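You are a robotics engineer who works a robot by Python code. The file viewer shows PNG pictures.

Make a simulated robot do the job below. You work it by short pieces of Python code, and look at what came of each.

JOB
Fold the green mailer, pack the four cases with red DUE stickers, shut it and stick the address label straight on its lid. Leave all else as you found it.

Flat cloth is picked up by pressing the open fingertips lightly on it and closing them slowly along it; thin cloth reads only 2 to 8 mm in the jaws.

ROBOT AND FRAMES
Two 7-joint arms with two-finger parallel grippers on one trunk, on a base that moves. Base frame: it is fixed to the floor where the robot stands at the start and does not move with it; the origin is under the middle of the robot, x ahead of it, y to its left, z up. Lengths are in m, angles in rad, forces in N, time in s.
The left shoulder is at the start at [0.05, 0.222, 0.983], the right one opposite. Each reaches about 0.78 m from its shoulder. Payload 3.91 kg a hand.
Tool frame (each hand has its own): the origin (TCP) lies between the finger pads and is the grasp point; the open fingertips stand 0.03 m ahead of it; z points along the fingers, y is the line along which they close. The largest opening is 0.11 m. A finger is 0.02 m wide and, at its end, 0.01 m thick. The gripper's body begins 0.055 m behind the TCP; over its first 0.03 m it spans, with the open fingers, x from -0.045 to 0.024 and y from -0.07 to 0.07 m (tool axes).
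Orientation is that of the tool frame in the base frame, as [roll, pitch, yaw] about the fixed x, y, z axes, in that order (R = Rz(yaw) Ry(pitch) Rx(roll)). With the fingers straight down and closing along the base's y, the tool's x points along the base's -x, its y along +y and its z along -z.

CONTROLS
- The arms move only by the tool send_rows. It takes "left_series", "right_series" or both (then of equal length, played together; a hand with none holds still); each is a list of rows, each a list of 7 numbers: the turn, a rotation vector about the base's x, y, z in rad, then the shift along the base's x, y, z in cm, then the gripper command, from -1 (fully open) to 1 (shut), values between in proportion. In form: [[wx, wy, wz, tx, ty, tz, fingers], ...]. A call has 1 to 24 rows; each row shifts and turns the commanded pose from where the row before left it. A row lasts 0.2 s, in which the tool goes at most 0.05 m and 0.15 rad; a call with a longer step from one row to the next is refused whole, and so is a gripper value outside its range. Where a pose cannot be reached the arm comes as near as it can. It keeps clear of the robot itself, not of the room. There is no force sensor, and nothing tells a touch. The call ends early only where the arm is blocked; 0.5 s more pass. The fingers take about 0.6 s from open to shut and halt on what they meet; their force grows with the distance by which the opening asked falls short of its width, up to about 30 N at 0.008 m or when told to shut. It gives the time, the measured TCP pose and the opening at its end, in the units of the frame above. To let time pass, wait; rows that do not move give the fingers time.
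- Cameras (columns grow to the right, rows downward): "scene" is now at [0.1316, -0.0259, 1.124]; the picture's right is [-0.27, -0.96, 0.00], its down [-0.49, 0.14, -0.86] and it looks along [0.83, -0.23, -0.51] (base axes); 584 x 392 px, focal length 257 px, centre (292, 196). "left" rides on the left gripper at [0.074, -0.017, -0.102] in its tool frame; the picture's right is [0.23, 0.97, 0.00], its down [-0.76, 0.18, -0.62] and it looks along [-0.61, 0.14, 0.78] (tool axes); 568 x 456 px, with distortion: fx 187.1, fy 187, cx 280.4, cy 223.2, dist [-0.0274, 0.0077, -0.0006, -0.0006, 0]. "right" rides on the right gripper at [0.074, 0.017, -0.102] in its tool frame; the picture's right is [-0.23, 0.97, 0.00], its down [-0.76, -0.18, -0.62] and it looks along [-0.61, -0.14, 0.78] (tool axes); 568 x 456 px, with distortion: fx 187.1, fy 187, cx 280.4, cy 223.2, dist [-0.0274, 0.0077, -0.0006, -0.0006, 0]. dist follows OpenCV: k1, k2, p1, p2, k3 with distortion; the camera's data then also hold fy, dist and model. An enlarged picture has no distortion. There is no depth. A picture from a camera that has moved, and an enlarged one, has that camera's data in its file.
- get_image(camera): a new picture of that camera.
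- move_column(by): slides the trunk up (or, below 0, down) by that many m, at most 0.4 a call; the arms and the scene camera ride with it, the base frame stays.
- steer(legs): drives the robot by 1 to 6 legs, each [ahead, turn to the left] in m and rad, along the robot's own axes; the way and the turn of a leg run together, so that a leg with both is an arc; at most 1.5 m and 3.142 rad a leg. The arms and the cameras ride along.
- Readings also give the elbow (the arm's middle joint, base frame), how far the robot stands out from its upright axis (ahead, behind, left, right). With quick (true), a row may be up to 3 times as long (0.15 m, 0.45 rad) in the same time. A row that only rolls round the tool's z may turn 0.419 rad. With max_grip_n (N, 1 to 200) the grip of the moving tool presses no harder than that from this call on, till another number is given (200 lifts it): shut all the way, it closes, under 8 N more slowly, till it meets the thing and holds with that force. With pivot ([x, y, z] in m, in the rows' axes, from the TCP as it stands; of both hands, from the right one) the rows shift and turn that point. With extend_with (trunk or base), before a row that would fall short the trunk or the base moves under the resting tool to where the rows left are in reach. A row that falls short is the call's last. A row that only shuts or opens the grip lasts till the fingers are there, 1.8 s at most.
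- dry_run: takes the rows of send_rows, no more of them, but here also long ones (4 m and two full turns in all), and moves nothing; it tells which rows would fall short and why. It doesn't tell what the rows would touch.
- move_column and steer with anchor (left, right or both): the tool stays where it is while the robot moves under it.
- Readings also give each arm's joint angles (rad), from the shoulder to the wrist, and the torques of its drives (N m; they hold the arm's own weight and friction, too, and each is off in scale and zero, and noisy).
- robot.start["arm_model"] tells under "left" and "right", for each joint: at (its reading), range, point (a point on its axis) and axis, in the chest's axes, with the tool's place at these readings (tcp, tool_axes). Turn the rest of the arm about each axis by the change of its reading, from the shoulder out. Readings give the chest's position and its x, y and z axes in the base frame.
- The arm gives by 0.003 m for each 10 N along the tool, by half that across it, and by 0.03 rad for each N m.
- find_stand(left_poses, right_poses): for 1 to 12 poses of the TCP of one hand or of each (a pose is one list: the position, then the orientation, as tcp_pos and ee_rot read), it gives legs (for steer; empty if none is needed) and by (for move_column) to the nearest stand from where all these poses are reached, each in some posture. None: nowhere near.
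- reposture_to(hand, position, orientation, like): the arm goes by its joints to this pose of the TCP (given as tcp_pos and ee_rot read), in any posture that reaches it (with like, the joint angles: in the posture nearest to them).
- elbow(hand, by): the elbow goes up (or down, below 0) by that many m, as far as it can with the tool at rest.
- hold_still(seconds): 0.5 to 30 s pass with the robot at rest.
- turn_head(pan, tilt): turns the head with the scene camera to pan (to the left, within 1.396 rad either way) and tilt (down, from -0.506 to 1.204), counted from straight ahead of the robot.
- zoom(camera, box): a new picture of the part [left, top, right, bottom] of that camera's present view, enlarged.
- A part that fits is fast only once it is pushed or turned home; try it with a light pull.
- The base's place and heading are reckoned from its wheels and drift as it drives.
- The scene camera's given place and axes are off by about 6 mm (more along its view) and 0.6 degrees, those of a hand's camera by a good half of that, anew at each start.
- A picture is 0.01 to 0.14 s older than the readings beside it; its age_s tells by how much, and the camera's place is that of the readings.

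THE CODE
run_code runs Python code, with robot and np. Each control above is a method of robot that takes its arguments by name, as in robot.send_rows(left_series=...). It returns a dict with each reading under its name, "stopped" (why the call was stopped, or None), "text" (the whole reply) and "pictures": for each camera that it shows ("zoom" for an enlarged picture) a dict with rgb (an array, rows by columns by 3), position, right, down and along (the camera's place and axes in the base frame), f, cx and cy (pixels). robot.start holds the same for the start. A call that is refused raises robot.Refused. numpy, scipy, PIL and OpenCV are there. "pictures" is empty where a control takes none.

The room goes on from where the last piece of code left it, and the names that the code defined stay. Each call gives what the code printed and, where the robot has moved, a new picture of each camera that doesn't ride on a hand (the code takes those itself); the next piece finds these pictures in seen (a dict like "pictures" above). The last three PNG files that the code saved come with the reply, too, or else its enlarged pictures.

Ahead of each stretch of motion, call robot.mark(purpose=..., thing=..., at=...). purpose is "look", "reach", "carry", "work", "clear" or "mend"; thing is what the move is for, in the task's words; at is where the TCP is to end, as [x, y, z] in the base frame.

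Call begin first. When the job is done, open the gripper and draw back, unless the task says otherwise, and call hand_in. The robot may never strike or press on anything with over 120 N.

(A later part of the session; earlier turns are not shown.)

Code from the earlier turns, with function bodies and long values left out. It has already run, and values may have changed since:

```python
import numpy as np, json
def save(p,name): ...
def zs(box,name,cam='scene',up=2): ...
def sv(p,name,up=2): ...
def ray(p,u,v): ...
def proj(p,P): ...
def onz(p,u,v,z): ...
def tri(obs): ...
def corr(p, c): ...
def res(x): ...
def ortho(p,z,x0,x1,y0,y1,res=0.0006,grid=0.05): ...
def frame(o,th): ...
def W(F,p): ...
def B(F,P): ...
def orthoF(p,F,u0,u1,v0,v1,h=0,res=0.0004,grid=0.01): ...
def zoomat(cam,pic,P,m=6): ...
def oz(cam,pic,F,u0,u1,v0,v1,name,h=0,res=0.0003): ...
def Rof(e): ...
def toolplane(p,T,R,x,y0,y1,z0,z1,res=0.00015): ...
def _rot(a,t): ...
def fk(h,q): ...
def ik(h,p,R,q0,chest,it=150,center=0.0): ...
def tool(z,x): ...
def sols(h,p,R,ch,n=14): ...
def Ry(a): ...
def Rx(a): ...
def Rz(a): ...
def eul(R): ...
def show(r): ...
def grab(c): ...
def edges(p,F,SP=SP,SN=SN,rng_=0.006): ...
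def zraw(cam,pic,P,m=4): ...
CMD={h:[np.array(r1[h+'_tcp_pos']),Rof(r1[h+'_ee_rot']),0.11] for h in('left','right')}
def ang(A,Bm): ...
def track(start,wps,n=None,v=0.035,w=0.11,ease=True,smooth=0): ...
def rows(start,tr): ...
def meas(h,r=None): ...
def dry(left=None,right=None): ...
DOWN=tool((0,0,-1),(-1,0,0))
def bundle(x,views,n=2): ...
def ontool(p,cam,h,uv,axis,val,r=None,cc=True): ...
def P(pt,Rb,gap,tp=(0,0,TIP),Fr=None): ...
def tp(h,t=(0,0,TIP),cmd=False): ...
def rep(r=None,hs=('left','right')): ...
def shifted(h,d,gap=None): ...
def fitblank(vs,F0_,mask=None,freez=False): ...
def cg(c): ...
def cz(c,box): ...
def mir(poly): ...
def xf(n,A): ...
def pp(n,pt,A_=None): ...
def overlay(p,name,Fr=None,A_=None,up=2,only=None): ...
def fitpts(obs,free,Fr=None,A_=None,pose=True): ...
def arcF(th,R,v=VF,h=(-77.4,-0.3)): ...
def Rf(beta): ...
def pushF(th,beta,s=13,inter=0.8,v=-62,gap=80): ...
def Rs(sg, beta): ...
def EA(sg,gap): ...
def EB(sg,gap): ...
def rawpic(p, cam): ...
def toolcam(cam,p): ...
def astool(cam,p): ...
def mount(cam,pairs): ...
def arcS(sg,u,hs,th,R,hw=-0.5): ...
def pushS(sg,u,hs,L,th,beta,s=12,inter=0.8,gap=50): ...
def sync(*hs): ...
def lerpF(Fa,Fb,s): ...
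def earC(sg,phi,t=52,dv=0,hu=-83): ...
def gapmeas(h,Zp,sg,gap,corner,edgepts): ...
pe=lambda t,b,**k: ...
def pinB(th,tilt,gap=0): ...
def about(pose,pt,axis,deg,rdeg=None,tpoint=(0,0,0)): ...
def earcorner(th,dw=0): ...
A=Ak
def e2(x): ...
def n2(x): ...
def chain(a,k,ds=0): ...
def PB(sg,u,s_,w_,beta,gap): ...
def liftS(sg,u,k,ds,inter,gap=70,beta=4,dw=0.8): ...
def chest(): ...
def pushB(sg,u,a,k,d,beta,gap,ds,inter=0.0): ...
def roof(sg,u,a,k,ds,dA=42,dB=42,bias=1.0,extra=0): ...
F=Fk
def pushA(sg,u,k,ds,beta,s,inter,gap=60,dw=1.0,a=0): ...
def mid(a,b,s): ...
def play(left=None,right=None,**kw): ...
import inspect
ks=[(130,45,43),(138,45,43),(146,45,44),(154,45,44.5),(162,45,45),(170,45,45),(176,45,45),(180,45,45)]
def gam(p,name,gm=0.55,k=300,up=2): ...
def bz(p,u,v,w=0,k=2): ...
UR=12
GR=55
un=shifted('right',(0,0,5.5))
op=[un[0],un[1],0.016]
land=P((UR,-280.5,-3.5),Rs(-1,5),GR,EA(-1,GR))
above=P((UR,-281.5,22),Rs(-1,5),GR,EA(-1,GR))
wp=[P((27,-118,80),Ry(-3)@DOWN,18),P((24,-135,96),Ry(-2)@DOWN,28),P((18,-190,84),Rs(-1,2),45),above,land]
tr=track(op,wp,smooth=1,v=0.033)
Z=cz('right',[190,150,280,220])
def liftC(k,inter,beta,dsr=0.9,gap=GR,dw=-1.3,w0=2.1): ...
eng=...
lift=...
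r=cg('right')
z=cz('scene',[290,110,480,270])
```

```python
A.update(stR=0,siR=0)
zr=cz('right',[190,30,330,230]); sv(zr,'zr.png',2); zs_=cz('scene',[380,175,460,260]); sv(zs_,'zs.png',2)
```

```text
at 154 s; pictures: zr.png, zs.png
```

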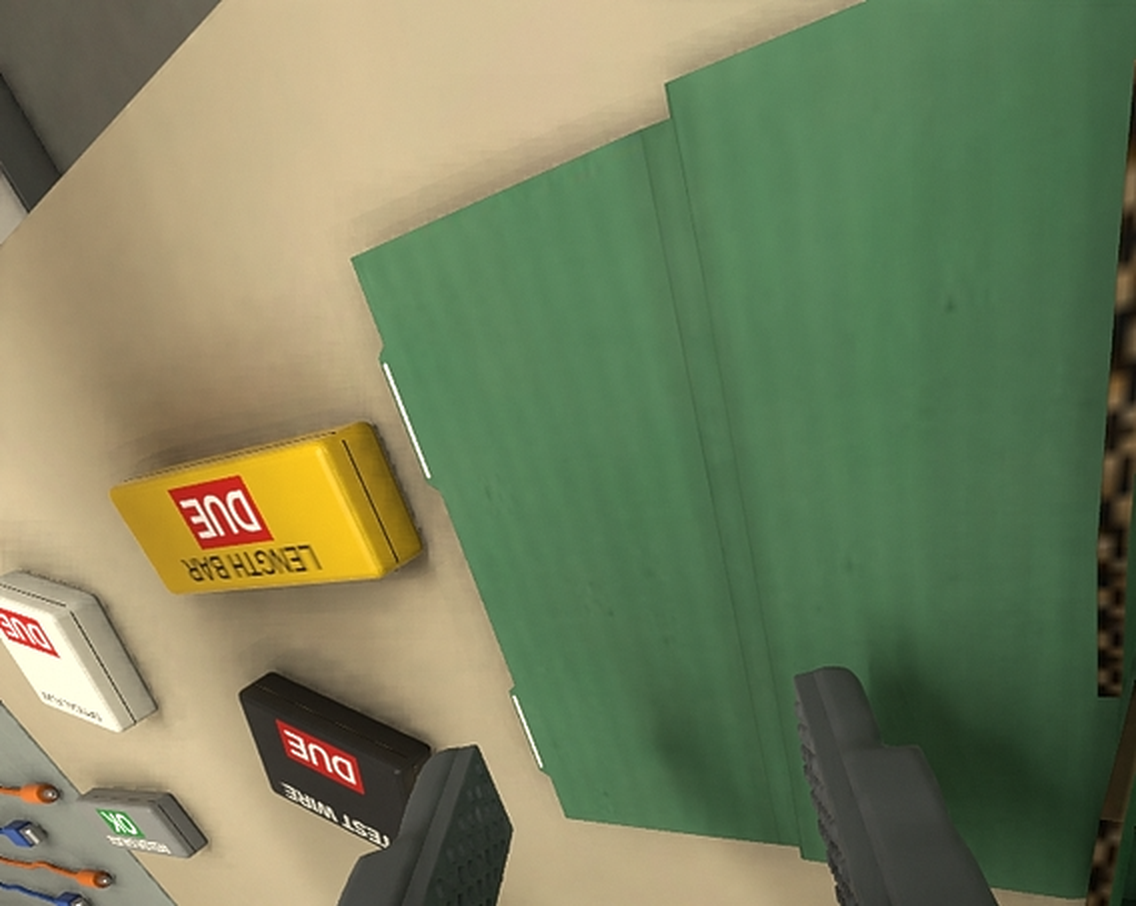

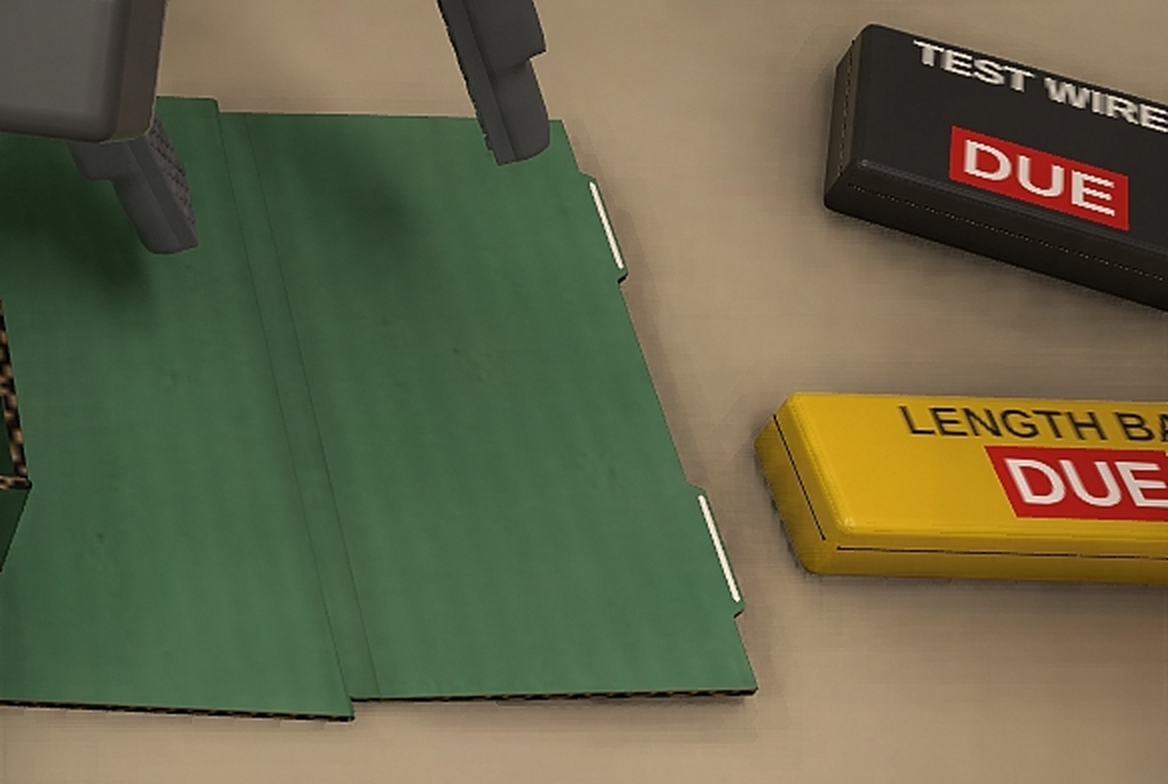

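```python
obs=[(zs_,'siR',(-73.3,-273.4,0),(756,688)),(zs_,'siR',(73.3,-273.4,0),(563,121)),(zs_,'soR',(-80.5,-196.1,0),(353,715)),(zs_,'soR',(80.5,-196.1,0),(217,99))]
fitpts(obs,['siR'])
obs=[(zr,'siR',(-73.3,-273.4,0),(351,258)),(zr,'siR',(73.3,-273.4,0),(566,817)),(zr,'soR',(-80.5,-196.1,0),(665,83)),(zr,'soR',(80.5,-196.1,0),(802,859))]
fitpts(obs,['siR']); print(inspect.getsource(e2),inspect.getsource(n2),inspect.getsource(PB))
```

```text
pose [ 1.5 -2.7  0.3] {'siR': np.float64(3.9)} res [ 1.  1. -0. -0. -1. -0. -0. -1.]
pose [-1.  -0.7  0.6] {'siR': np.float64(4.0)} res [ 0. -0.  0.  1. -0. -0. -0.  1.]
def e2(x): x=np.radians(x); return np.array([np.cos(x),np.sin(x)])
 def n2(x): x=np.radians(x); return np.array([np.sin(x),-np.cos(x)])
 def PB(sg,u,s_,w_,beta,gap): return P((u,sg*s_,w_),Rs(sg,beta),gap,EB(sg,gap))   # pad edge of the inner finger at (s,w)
at 154 s; pictures: none, as the robot has not moved
```

```python
UR=14; dsr=0.9; G=60
EAp=lambda s_,w_,b,g: P((UR,-s_,w_),Rs(-1,b),g,EA(-1,g))
app=track(CMD['right'],[EAp(268,42,-4,G),EAp(281,14,8,G),EAp(280.5,-1.5,10,G)],smooth=1,w=0.125)
eng=[EAp(274,-1.5,10,G),EAp(270,-0.8,10,G)]
seqA=[(7,11,4.5,4),(11,13,4.5,4),(16,16,4.5,4),(22,19,5,3.5),(29,22,6,3),(37,24,8,2.5),(46,25,11,2),(56,25,14,1),(68,25,16,0),(81,25,16,0),(91,25,16,0),(97,25,16,0)]
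pa=[pushA(-1,UR,k,dsr,b,s_,i,gap=G,dw=2.0) for k,b,s_,i in seqA]
rel=[EAp(s_,w_+1,25,g) for s_,w_,g in [(207,61,60),(228,60,57),(252,60,44),(272,57,22),(285,47,4),(288,32,0),(283,21,0)]]
seqB=[(0,33,48,25,0),(6,40,48,25,0),(15,45,48,27,10),(26,50,48,30,28),(38,56,48,33,48),(50,63,47,36,66),(61,70,46,39,78),(70,76,45,41,82),(76,79,45,43,81),(83,84,45,44,77),(88,88,45,45,72)]
pb=[pushB(-1,UR,a,k,d,b,g,dsr) for a,k,d,b,g in seqB]+[roof(-1,UR,90,k,dsr,dB=45) for k in (94,101,108,115,122)]
for p in app+eng+pa+rel+pb:
    g=p[2]*1000
    print([ (B(F,p[0]+p[1]@np.array(e)/1000)*1000).round(0)[1:].tolist() for e in (EB(-1,g),EA(-1,g))],round(g),end=' | ')
print(); dry(right=app+eng+pa+rel+pb+[roof(-1,UR,90,k,dsr,dB=45,dA=45) for k in (150,180)])
```

```text
[[-175.0, 41.0], [-225.0, 66.0]] 56 | [[-183.0, 40.0], [-237.0, 59.0]] 57 | [[-194.0, 38.0], [-251.0, 52.0]] 58 | [[-204.0, 36.0], [-263.0, 43.0]] 60 | [[-213.0, 31.0], [-273.0, 30.0]] 60 | [[-219.0, 22.0], [-278.0, 14.0]] 60 | [[-221.0, 9.0], [-281.0, -1.0]] 60 | [[-215.0, 9.0], [-274.0, -1.0]] 60 | [[-211.0, 10.0], [-270.0, -1.0]] 60 | [[-210.0, 15.0], [-269.0, 4.0]] 60 | [[-210.0, 22.0], [-268.0, 8.0]] 60 | [[-209.0, 31.0], [-267.0, 14.0]] 60 | [[-208.0, 41.0], [-265.0, 21.0]] 60 | [[-205.0, 51.0], [-261.0, 28.0]] 60 | [[-200.0, 60.0], [-255.0, 35.0]] 60 | [[-193.0, 67.0], [-247.0, 42.0]] 60 | [[-183.0, 73.0], [-237.0, 48.0]] 60 | [[-170.0, 80.0], [-224.0, 55.0]] 60 | [[-158.0, 84.0], [-212.0, 59.0]] 60 | [[-148.0, 85.0], [-202.0, 60.0]] 60 | [[-142.0, 85.0], [-196.0, 60.0]] 60 | [[-153.0, 87.0], [-207.0, 62.0]] 60 | [[-176.0, 85.0], [-228.0, 61.0]] 57 | [[-212.0, 80.0], [-252.0, 61.0]] 44 | [[-252.0, 67.0], [-272.0, 58.0]] 22 | [[-281.0, 50.0], [-285.0, 48.0]] 4 | [[-288.0, 33.0], [-288.0, 33.0]] 0 | [[-283.0, 22.0], [-283.0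, 22.0]] 0 | [[-263.0, 13.0], [-263.0, 13.0]] 0 | [[-252.0, 35.0], [-252.0, 35.0]] 0 | [[-235.0, 58.0], [-244.0, 53.0]] 10 | [[-213.0, 74.0], [-238.0, 60.0]] 28 | [[-189.0, 92.0], [-229.0, 66.0]] 48 | [[-161.0, 99.0], [-214.0, 61.0]] 66 | [[-134.0, 102.0], [-194.0, 53.0]] 78 | [[-110.0, 101.0], [-172.0, 47.0]] 82 | [[-98.0, 96.0], [-157.0, 41.0]] 81 | [[-85.0, 89.0], [-140.0, 35.0]] 77 | [[-77.0, 82.0], [-128.0, 31.0]] 72 | [[-73.0, 75.0], [-124.0, 30.0]] 67 | [[-74.0, 69.0], [-124.0, 30.0]] 63 | [[-75.0, 64.0], [-124.0, 30.0]] 59 | [[-76.0, 58.0], [-124.0, 30.0]] 55 | [[-79.0, 53.0], [-124.0, 30.0]] 51 | 
every row is in reach
at 154 s; pictures: scene
```

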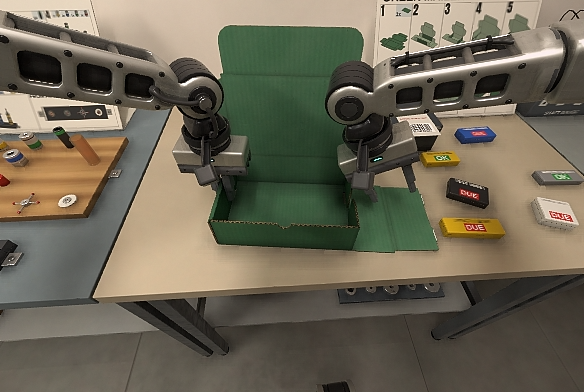

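```python
app=track(CMD['right'],[EAp(270,44,-4,G),EAp(283,17,8,G),EAp(281,-1.5,10,G)],smooth=1,w=0.125)
eng=[EAp(276,-1.8,10,G),EAp(271,-1.2,10,G),EAp(269.8,0,10.5,G)]
robot.mark(purpose='mend',thing='right side wall of the mailer (take its edge again)',at=app[-1][0].round(3).tolist())
play(right=app+eng[:1],quiet=True)
robot.mark(purpose='work',thing='right side wall of the mailer',at=rel[-1][0].round(3).tolist())
play(right=eng[1:]+pa+rel)
s=cg('scene'); r=cg('right'); A.update(stR=17,siR=17); overlay(r,'r.png')
z=cz('scene',[290,110,480,270]); overlay(z,'zs.png')
```

```text
left tip [  5.5 120.2  29.8] err [-2.5  1.   8.6] rot [ 0.2 -0.1  0.5] w 0.0084 q [ 1.81  0.33 -2.14  1.59 -1.33  1.09 -2.19] tq [6.0, -2.76, 2.38, -0.01, 0.07, -1.4, -0.09]
right tip [  13.8 -282.1   22.6] err [-0.4  0.9  0.6] rot [-0.2 -0.3 -0.1] w 0.0001 q [ 1.35  1.41 -1.66  1.86  1.84 -1.04  0.5 ] tq [7.19, 3.25, 3.98, 1.33, 0.28, -0.03, -0.05]
  t 160.6 stopped None chest [0.1671, 0.0007, 1.1844]
at 161 s; pictures: scene, r.png, zs.png
```

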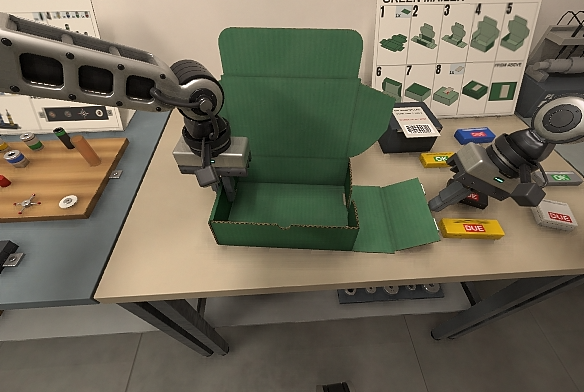

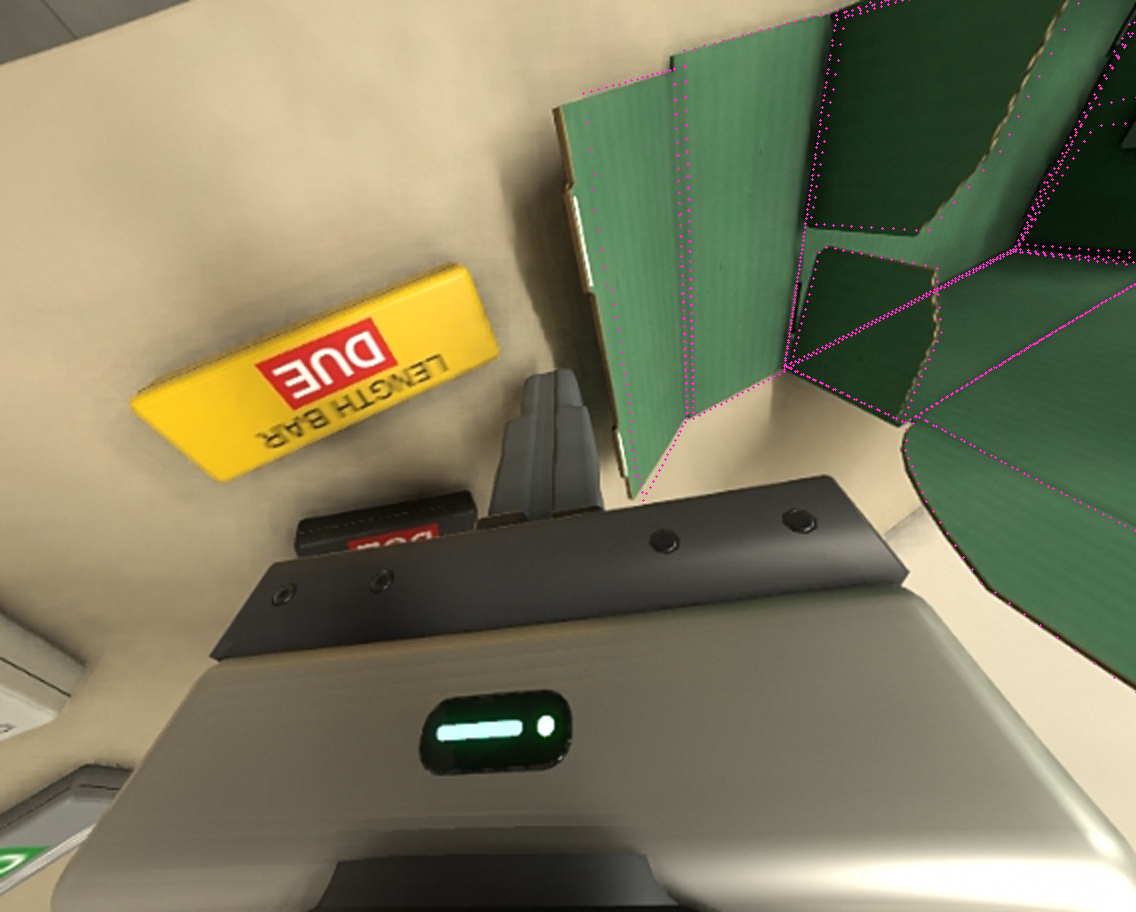

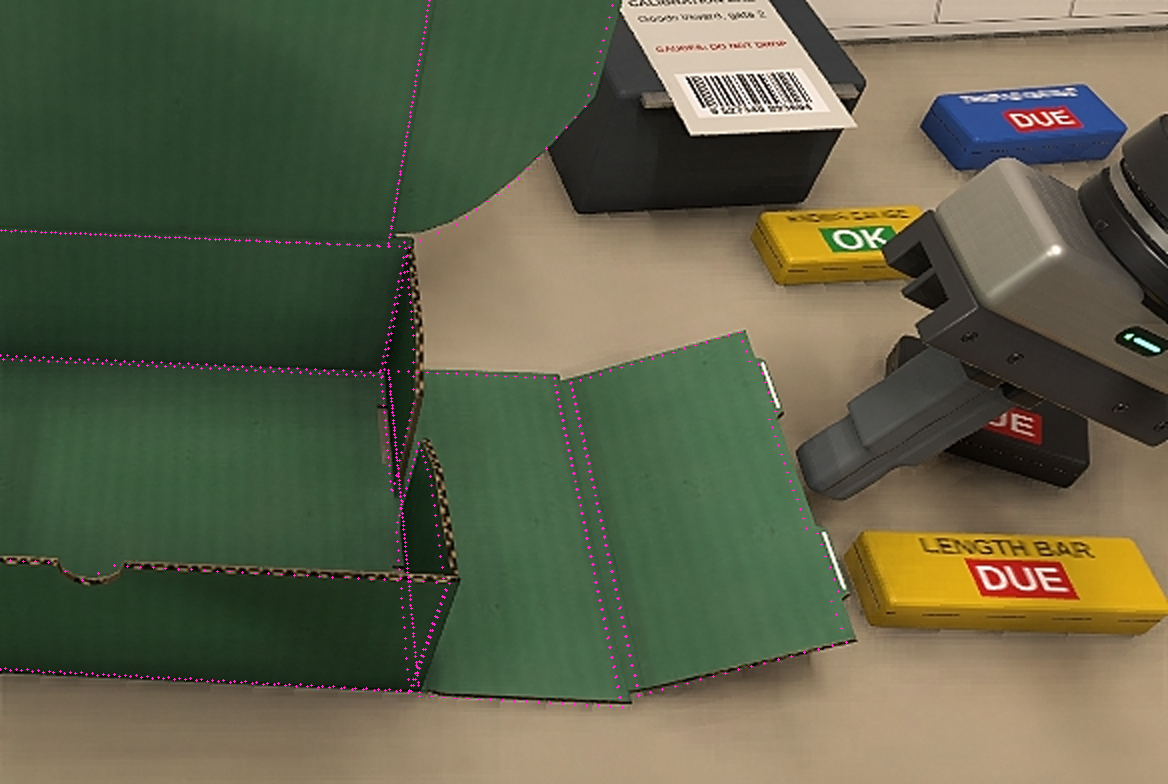

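```python
up=lambda p,d: [p[0]+[0,0,d/1000],p[1],p[2]]
seqB[0]=(0,31,48,25,0)
pb=[up(p,1.5) for p in [pushB(-1,UR,a,k,d,b,g,dsr) for a,k,d,b,g in seqB]+[roof(-1,UR,90,k,dsr,dB=45) for k in (94,101,108,115,122)]]
fin=[up(roof(-1,UR,90,k,dsr-0.5,dA=dA,dB=dB),1.5) for k,dB,dA in ks]; fin+=[[fin[-1][0],fin[-1][1],0.0]]*2
robot.mark(purpose='work',thing='right side wall of the mailer',at=fin[-1][0].round(3).tolist())
play(right=pb)
err=(meas('right')[0]-CMD['right'][0])@F['R']*1000
zz=cz('scene',[290,110,480,270]); sv(zz,'z_mid.png')
if abs(err[2])<3.5 and abs(err[1])<4.5:
    play(right=fin); A.update(soR=90,stR=90,siR=90)
s=cg('scene'); r=cg('right'); overlay(r,'r.png')
z=cz('scene',[290,110,480,270]); overlay(z,'zs.png')
```

```text
left tip [  5.6 120.2  29.8] err [-2.4  1.1  8.6] rot [ 0.2 -0.1  0.5] w 0.0084 q [ 1.82  0.34 -2.14  1.6  -1.33  1.1  -2.19] tq [5.89, -2.26, 2.18, 0.12, 0.13, -0.97, -0.15]
right tip [  15.1 -102.3   45.8] err [ 1.  -1.   2.8] rot [-0.2 -0.2  0.1] w 0.0502 q [ 1.57  0.97 -1.83  1.95  1.69 -0.92  1.08] tq [8.5, -1.04, 3.44, 1.17, 0.07, 0.88, -0.12]
  t 164.2 stopped None chest [0.1659, 0.0001, 1.1801]
 left tip [  5.7 120.5  29.8] err [-2.4  1.4  8.6] rot [ 0.2 -0.1  0.5] w 0.0084 q [ 1.8   0.33 -2.14  1.59 -1.33  1.09 -2.19] tq [6.4, -2.07, 2.43, 0.63, 0.24, -1.2, -0.1]
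right tip [  13.8 -115.4   36.3] err [-0.5  2.9  7.6] rot [ 1.6 -0.6  0.3] w 0.0177 q [ 1.68  0.71 -1.93  1.88  1.56 -1.24  1.34] tq [6.42, 0.91, 0.17, -0.8, -0.19, -1.18, 0.09]
  t 166.2 stopped None chest [0.1653, 0.0009, 1.1851]
at 166 s; pictures: scene, z_mid.png, r.png, zs.png
```

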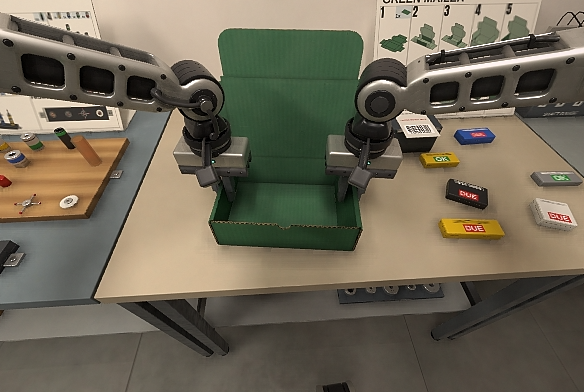

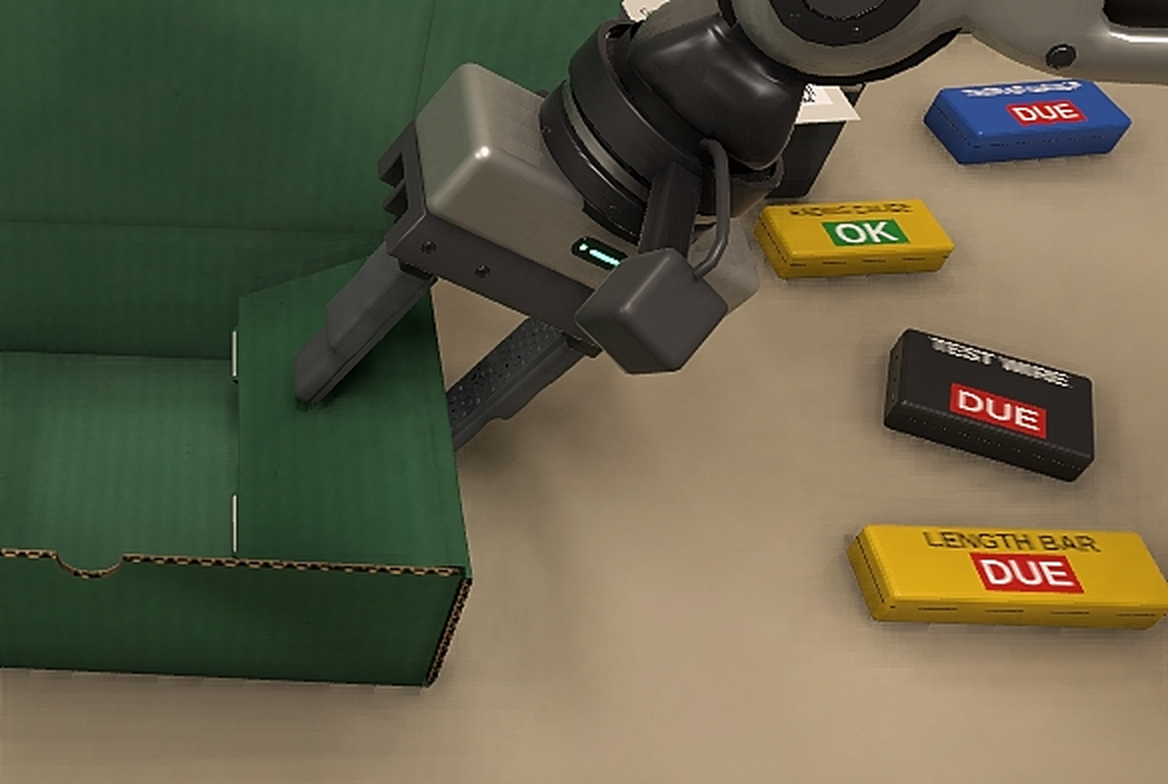

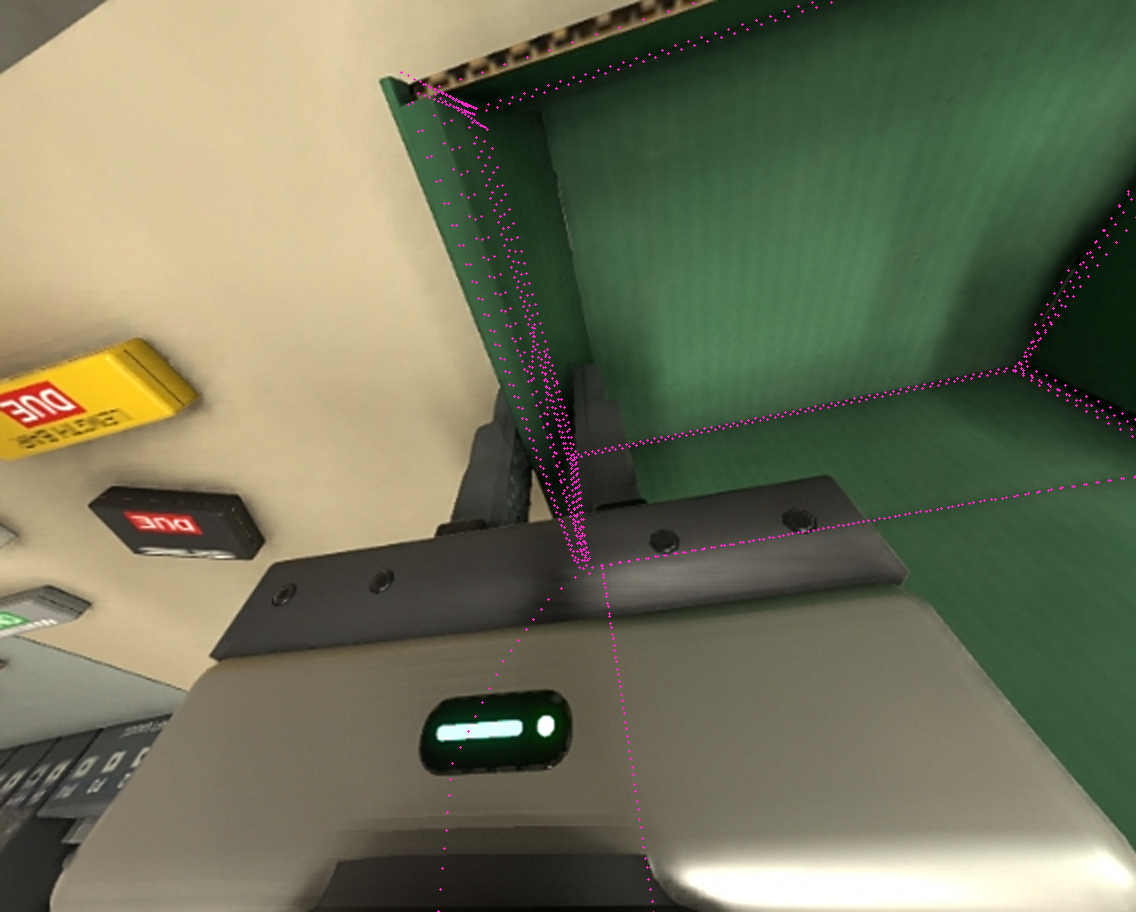

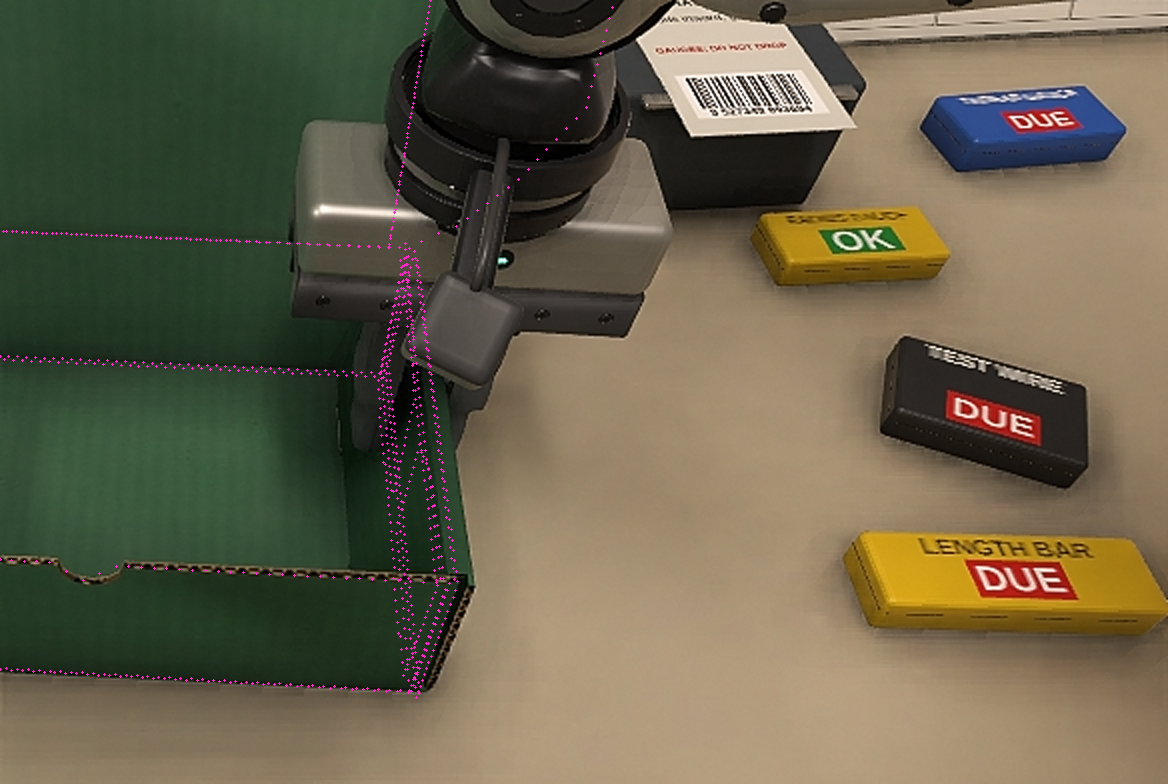

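```python
z1=cz('right',[180,20,320,200]); gam(z1,'z1.png',0.7,280)
z2=cz('scene',[325,170,375,250]); gam(z2,'z2.png',0.7,300)
z3=cz('left',[0,90,140,260]); gam(z3,'z3.png',0.7,300)
```

```text
at 166 s; pictures: z1.png, z2.png, z3.png
```

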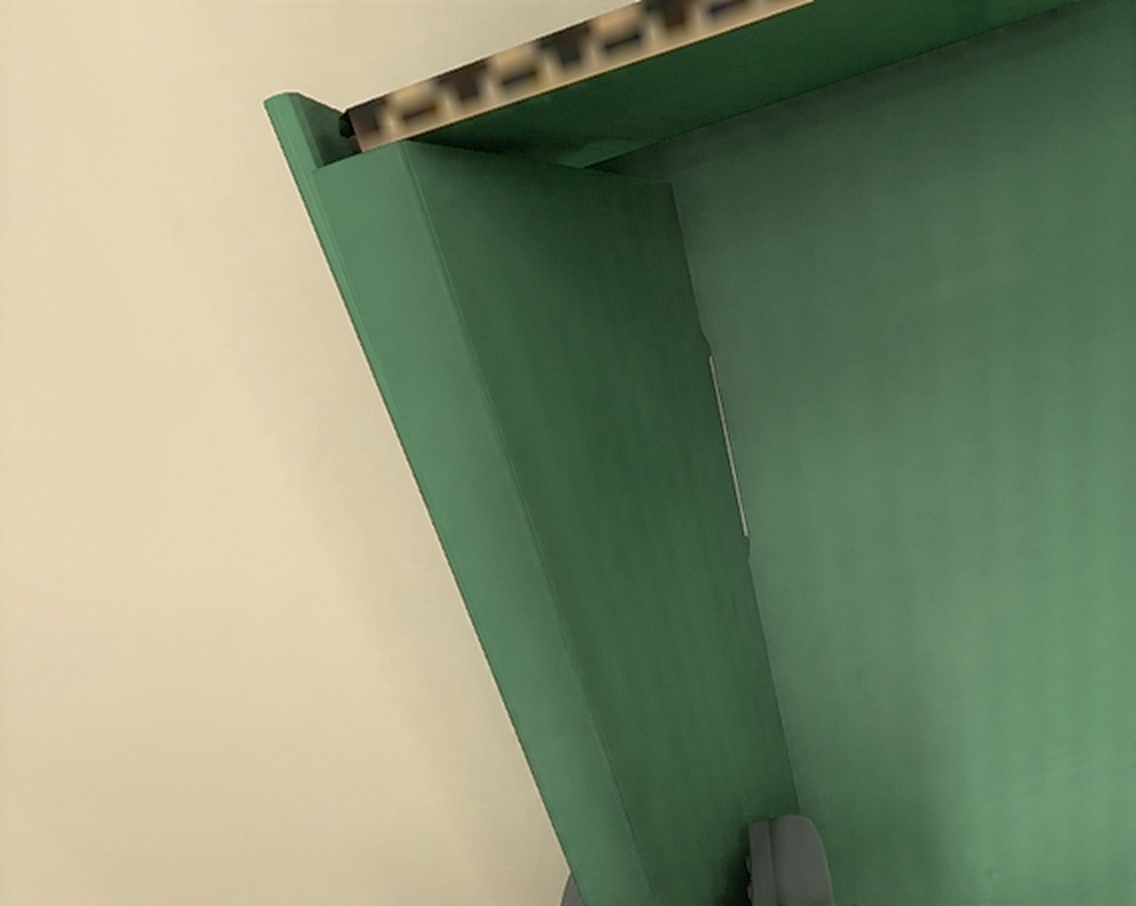

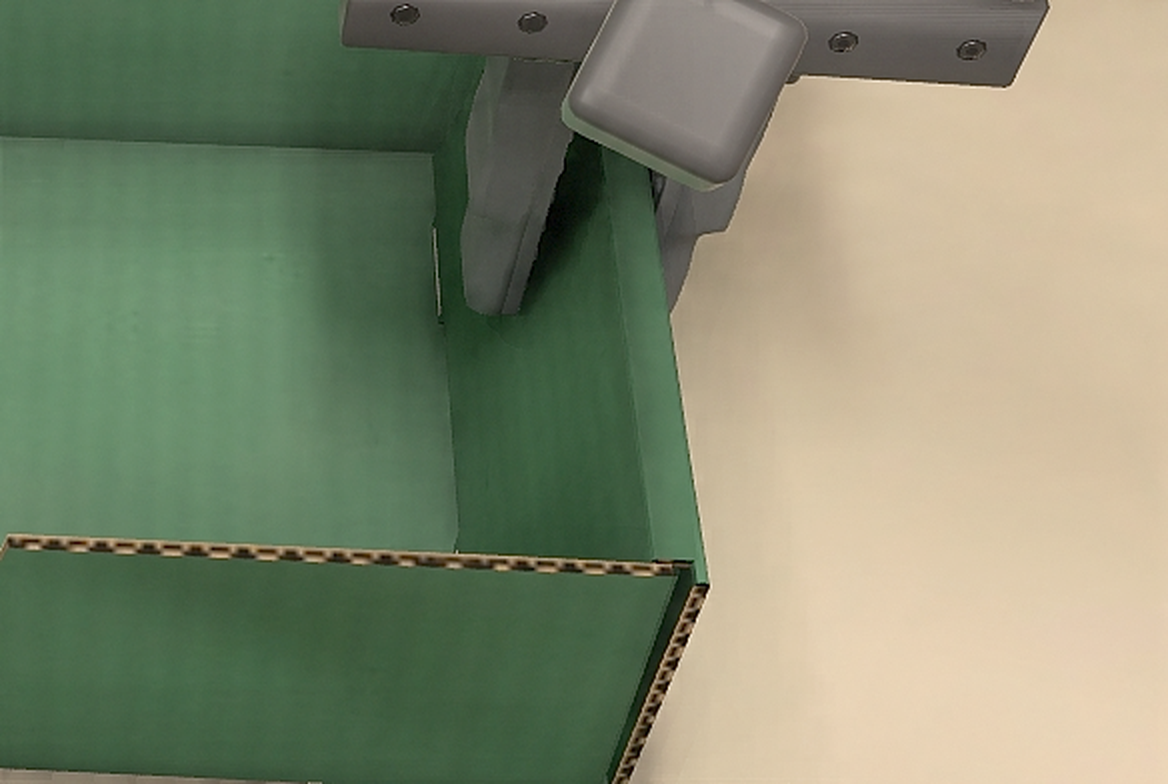

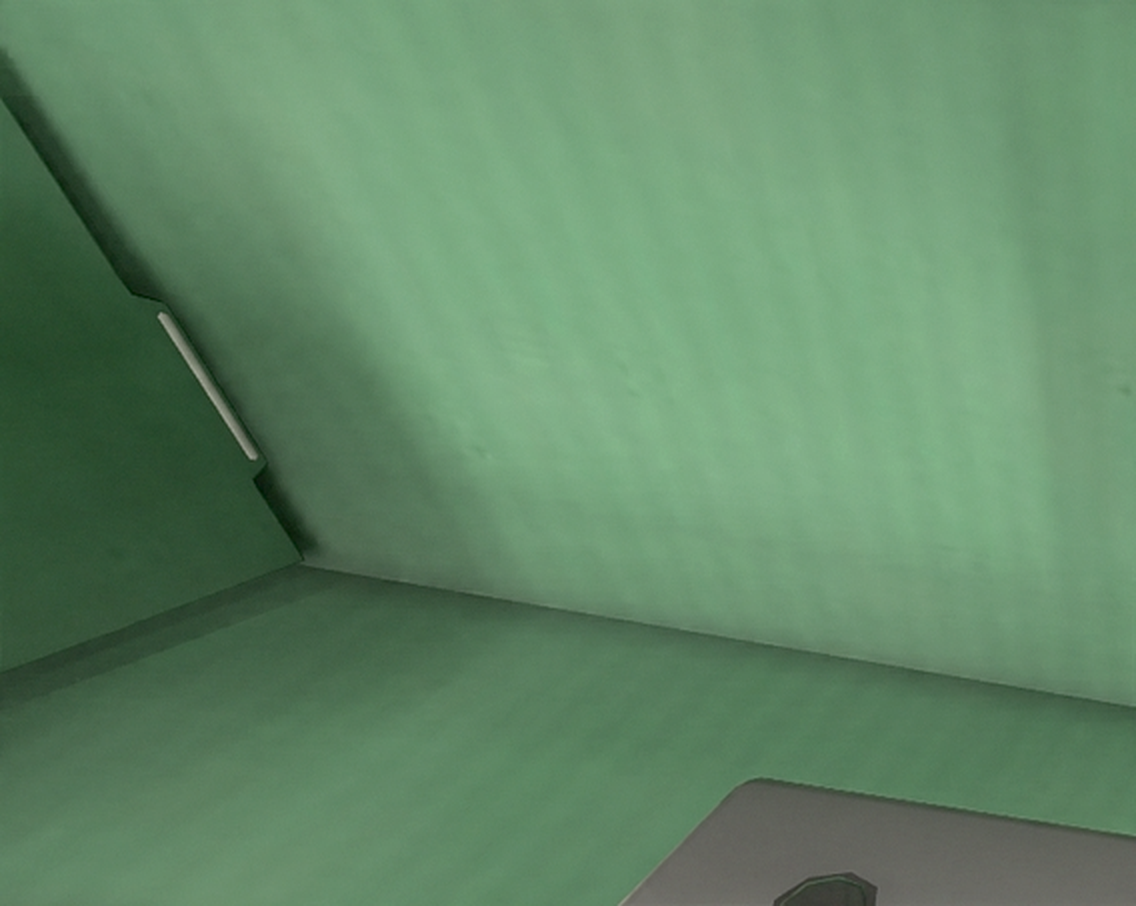

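```python
g=shifted('right',(0,0,9.5))
robot.mark(purpose='work',thing='right inner wall of the mailer (slide the tabs to their slots)',at=g[0].round(3).tolist())
play(right=track(CMD['right'],[g],n=3)+[g])
z1=cz('right',[180,20,320,200]); gam(z1,'z1.png',0.7,280)
z3=cz('left',[0,90,140,260]); gam(z3,'z3.png',0.7,300)
```

```text
left tip [  7.4 118.8  30.1] err [-0.7 -0.   8.9] rot [-0.4 -0.1  0.3] w 0.0084 q [ 1.8   0.34 -2.14  1.59 -1.33  1.08 -2.19] tq [6.17, -1.13, 1.48, -0.37, -0.22, -0.6, -0.1]
right tip [  13.5 -116.8   38.7] err [-0.8  1.9  0.5] rot [ 1.  -0.7  0.2] w 0.0176 q [ 1.68  0.71 -1.92  1.88  1.56 -1.26  1.34] tq [11.0, 1.04, 3.1, -0.97, -0.16, -1.1, -0.15]
  t 167.2 stopped None chest [0.1676, -0.0, 1.1842]
at 167 s; pictures: scene, z1.png, z3.png
```

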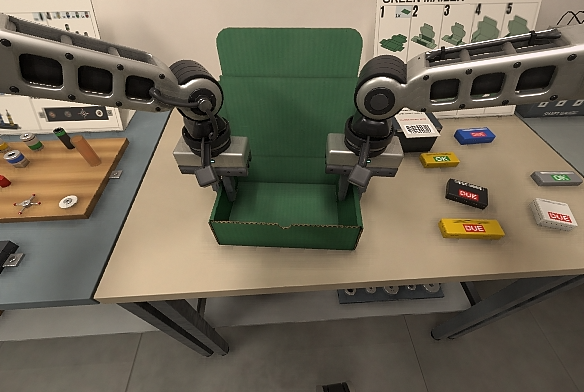

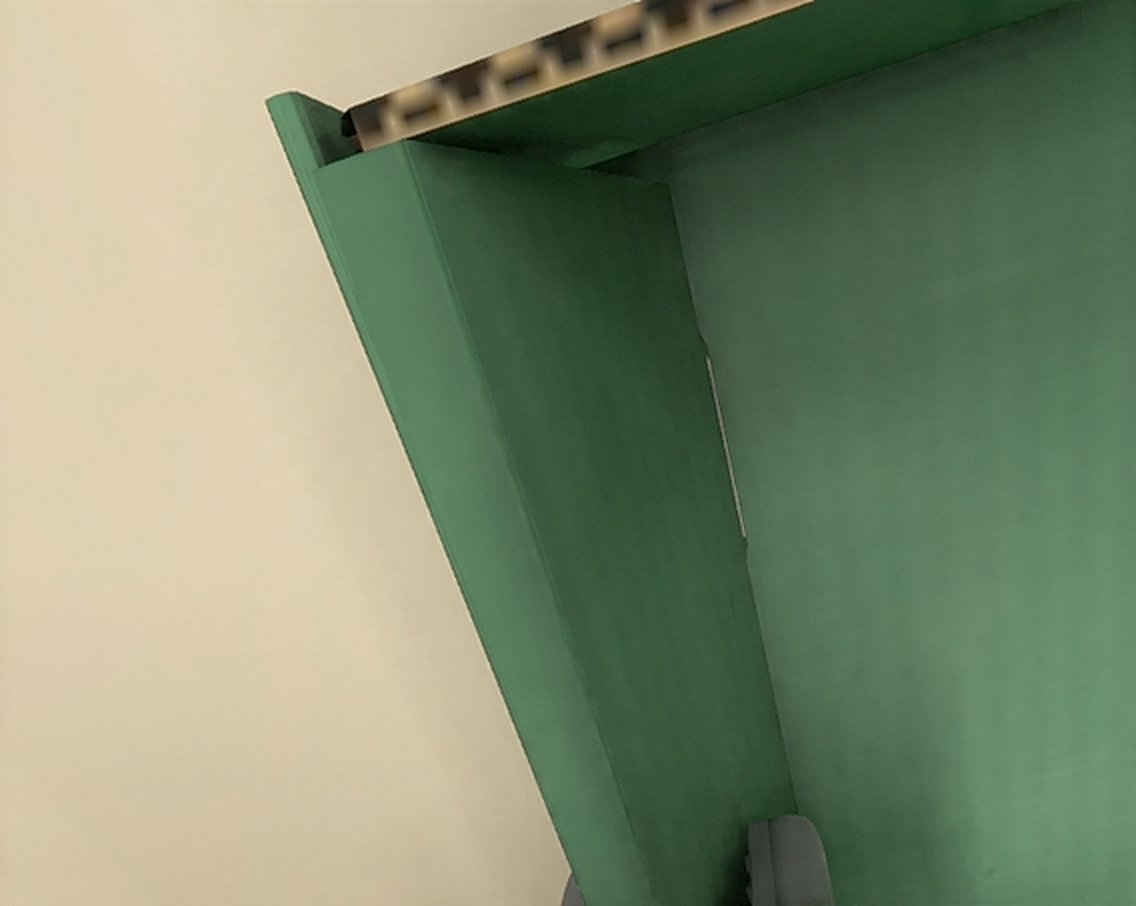

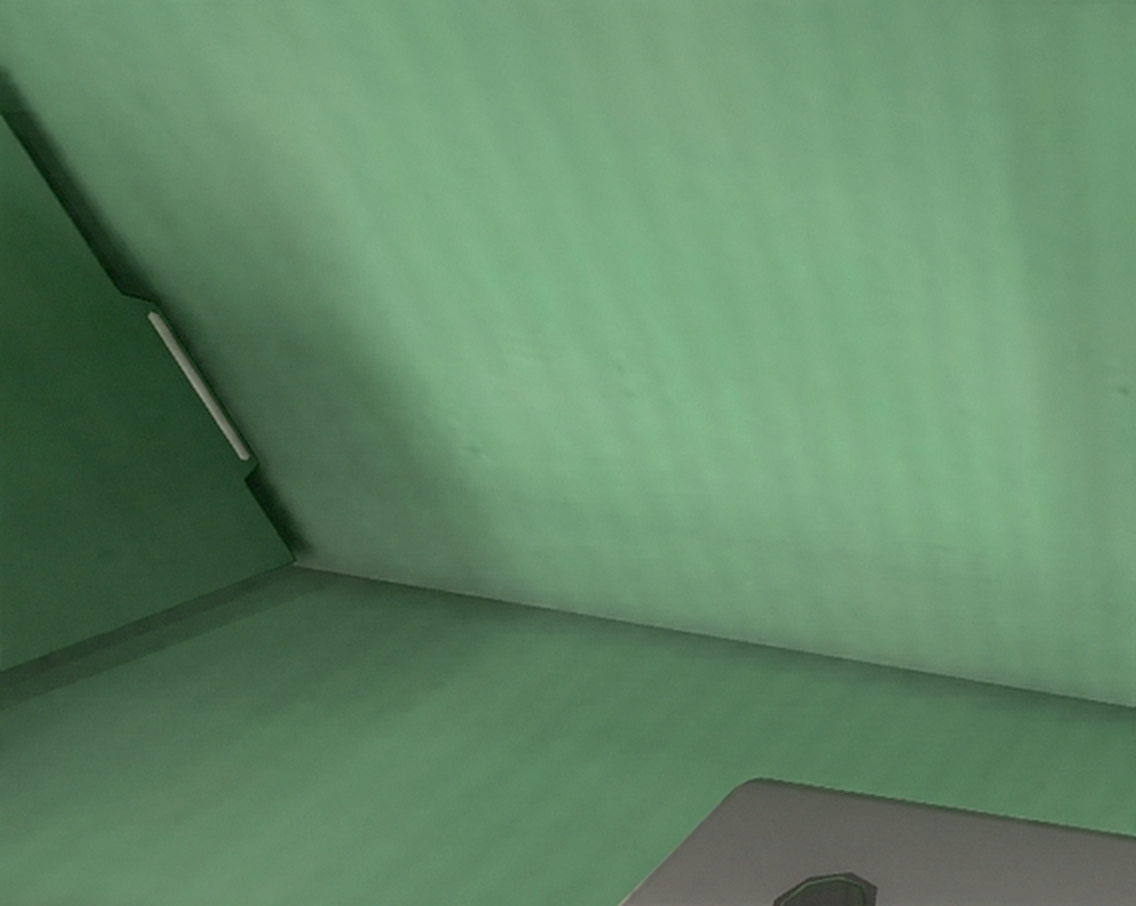

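```python
tr=[EAp(126,38.5,0,25),EAp(127,26,-1.5,25),EAp(128.5,14,-3,25)]
cl=[EAp(128,14,-2.7,20),EAp(127,14,-1.8,14),EAp(125.8,14,-0.8,9),P((UR,-121,14),DOWN,0),P((UR,-121,14),DOWN,0)]
robot.mark(purpose='mend',thing='right inner wall of the mailer (squeeze lower down)',at=cl[-1][0].round(3).tolist())
play(right=tr+cl)
z1=cz('right',[180,20,320,200]); gam(z1,'z1.png',0.7,280)
z3=cz('left',[0,90,140,260]); gam(z3,'z3.png',0.7,300)
```

```text
left tip [  7.5 118.6  30.2] err [-0.6 -0.4  9. ] rot [ 0.  -0.2  0.4] w 0.0084 q [ 1.8   0.33 -2.14  1.59 -1.33  1.09 -2.19] tq [6.66, -0.61, 0.69, 1.1, 0.15, -0.1, -0.11]
right tip [  14.6 -121.    24.3] err [ 0.3  0.  10.3] rot [-0.1 -0.5  0.2] w 0.0086 q [ 1.65  0.7  -1.93  1.86  1.53 -1.25  1.34] tq [5.06, -0.74, 0.65, -0.77, -0.17, 0.62, -0.01]
  t 169.6 stopped None chest [0.1661, 0.0009, 1.1843]
at 170 s; pictures: scene, z1.png, z3.png
```

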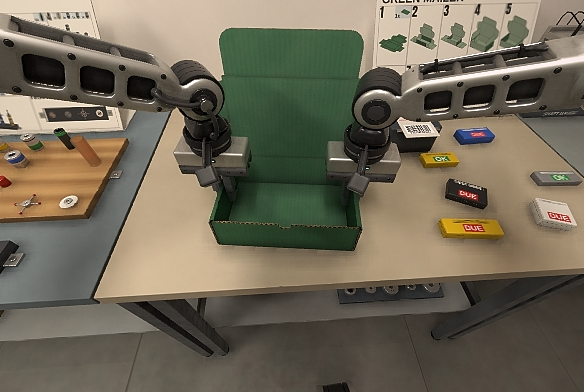

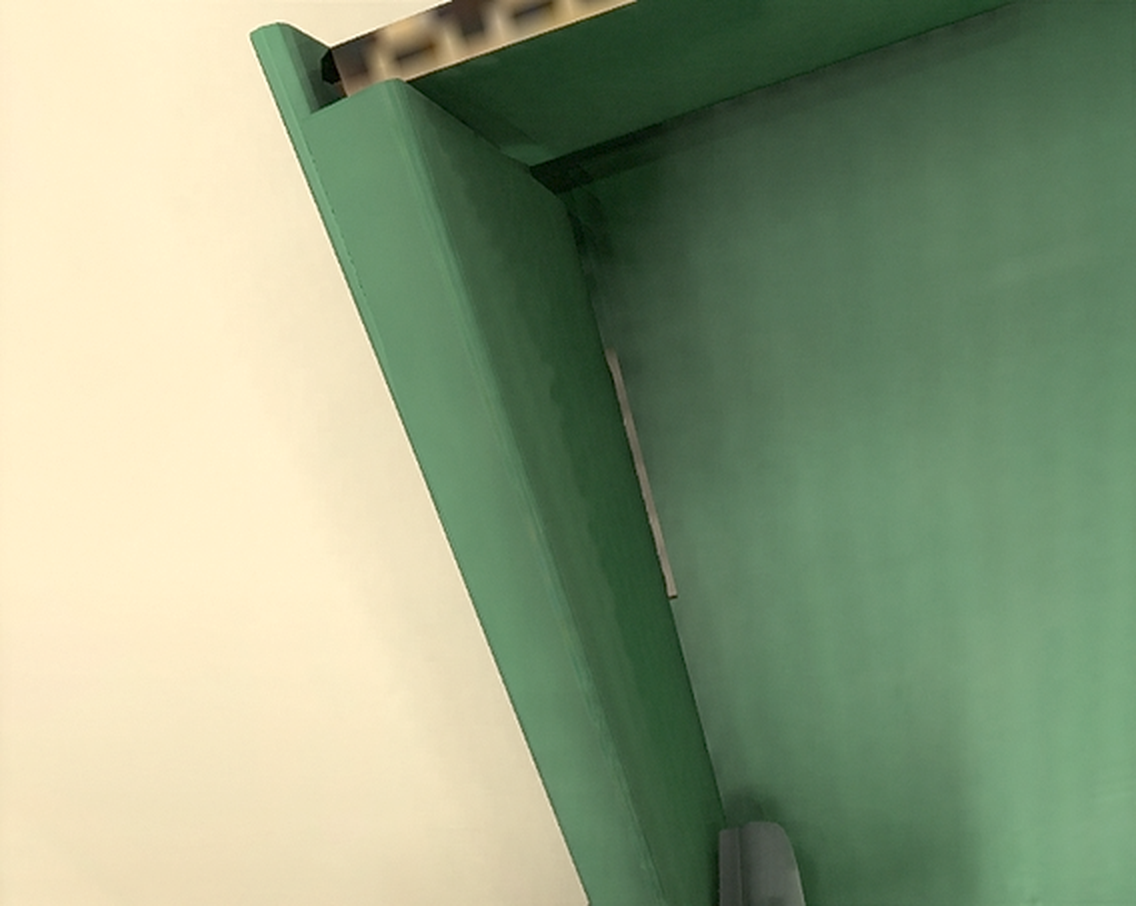

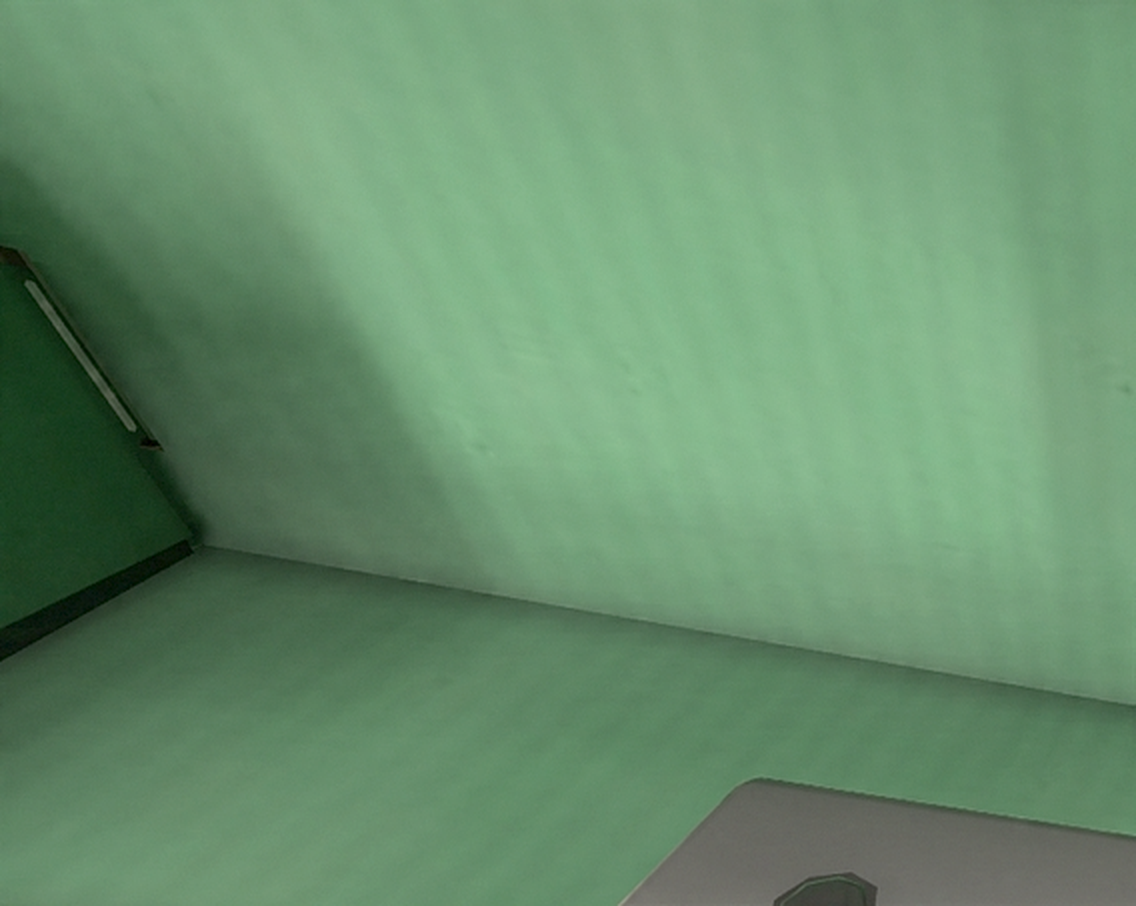

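```python
l=cg('left'); r=cg('right')
qa=proj(l,W(F,np.array([45,-116,0])/1000)); qb=proj(r,W(F,np.array([55,116,0])/1000)); print(qa,qb)
za=cz('left',[0,int(qa[1])-28,60,int(qa[1])+36]); gam(za,'za.png',0.6,330)
zb=cz('right',[500,int(qb[1])-40,568,int(qb[1])+30]); gam(zb,'zb.png',0.5,380)
zc=cz('scene',[330,180,360,215]); gam(zc,'zc.png',0.6,330)
```

```text
[  4.868  160.0998] [552.3329 169.3428]
at 170 s; pictures: za.png, zb.png, zc.png
```

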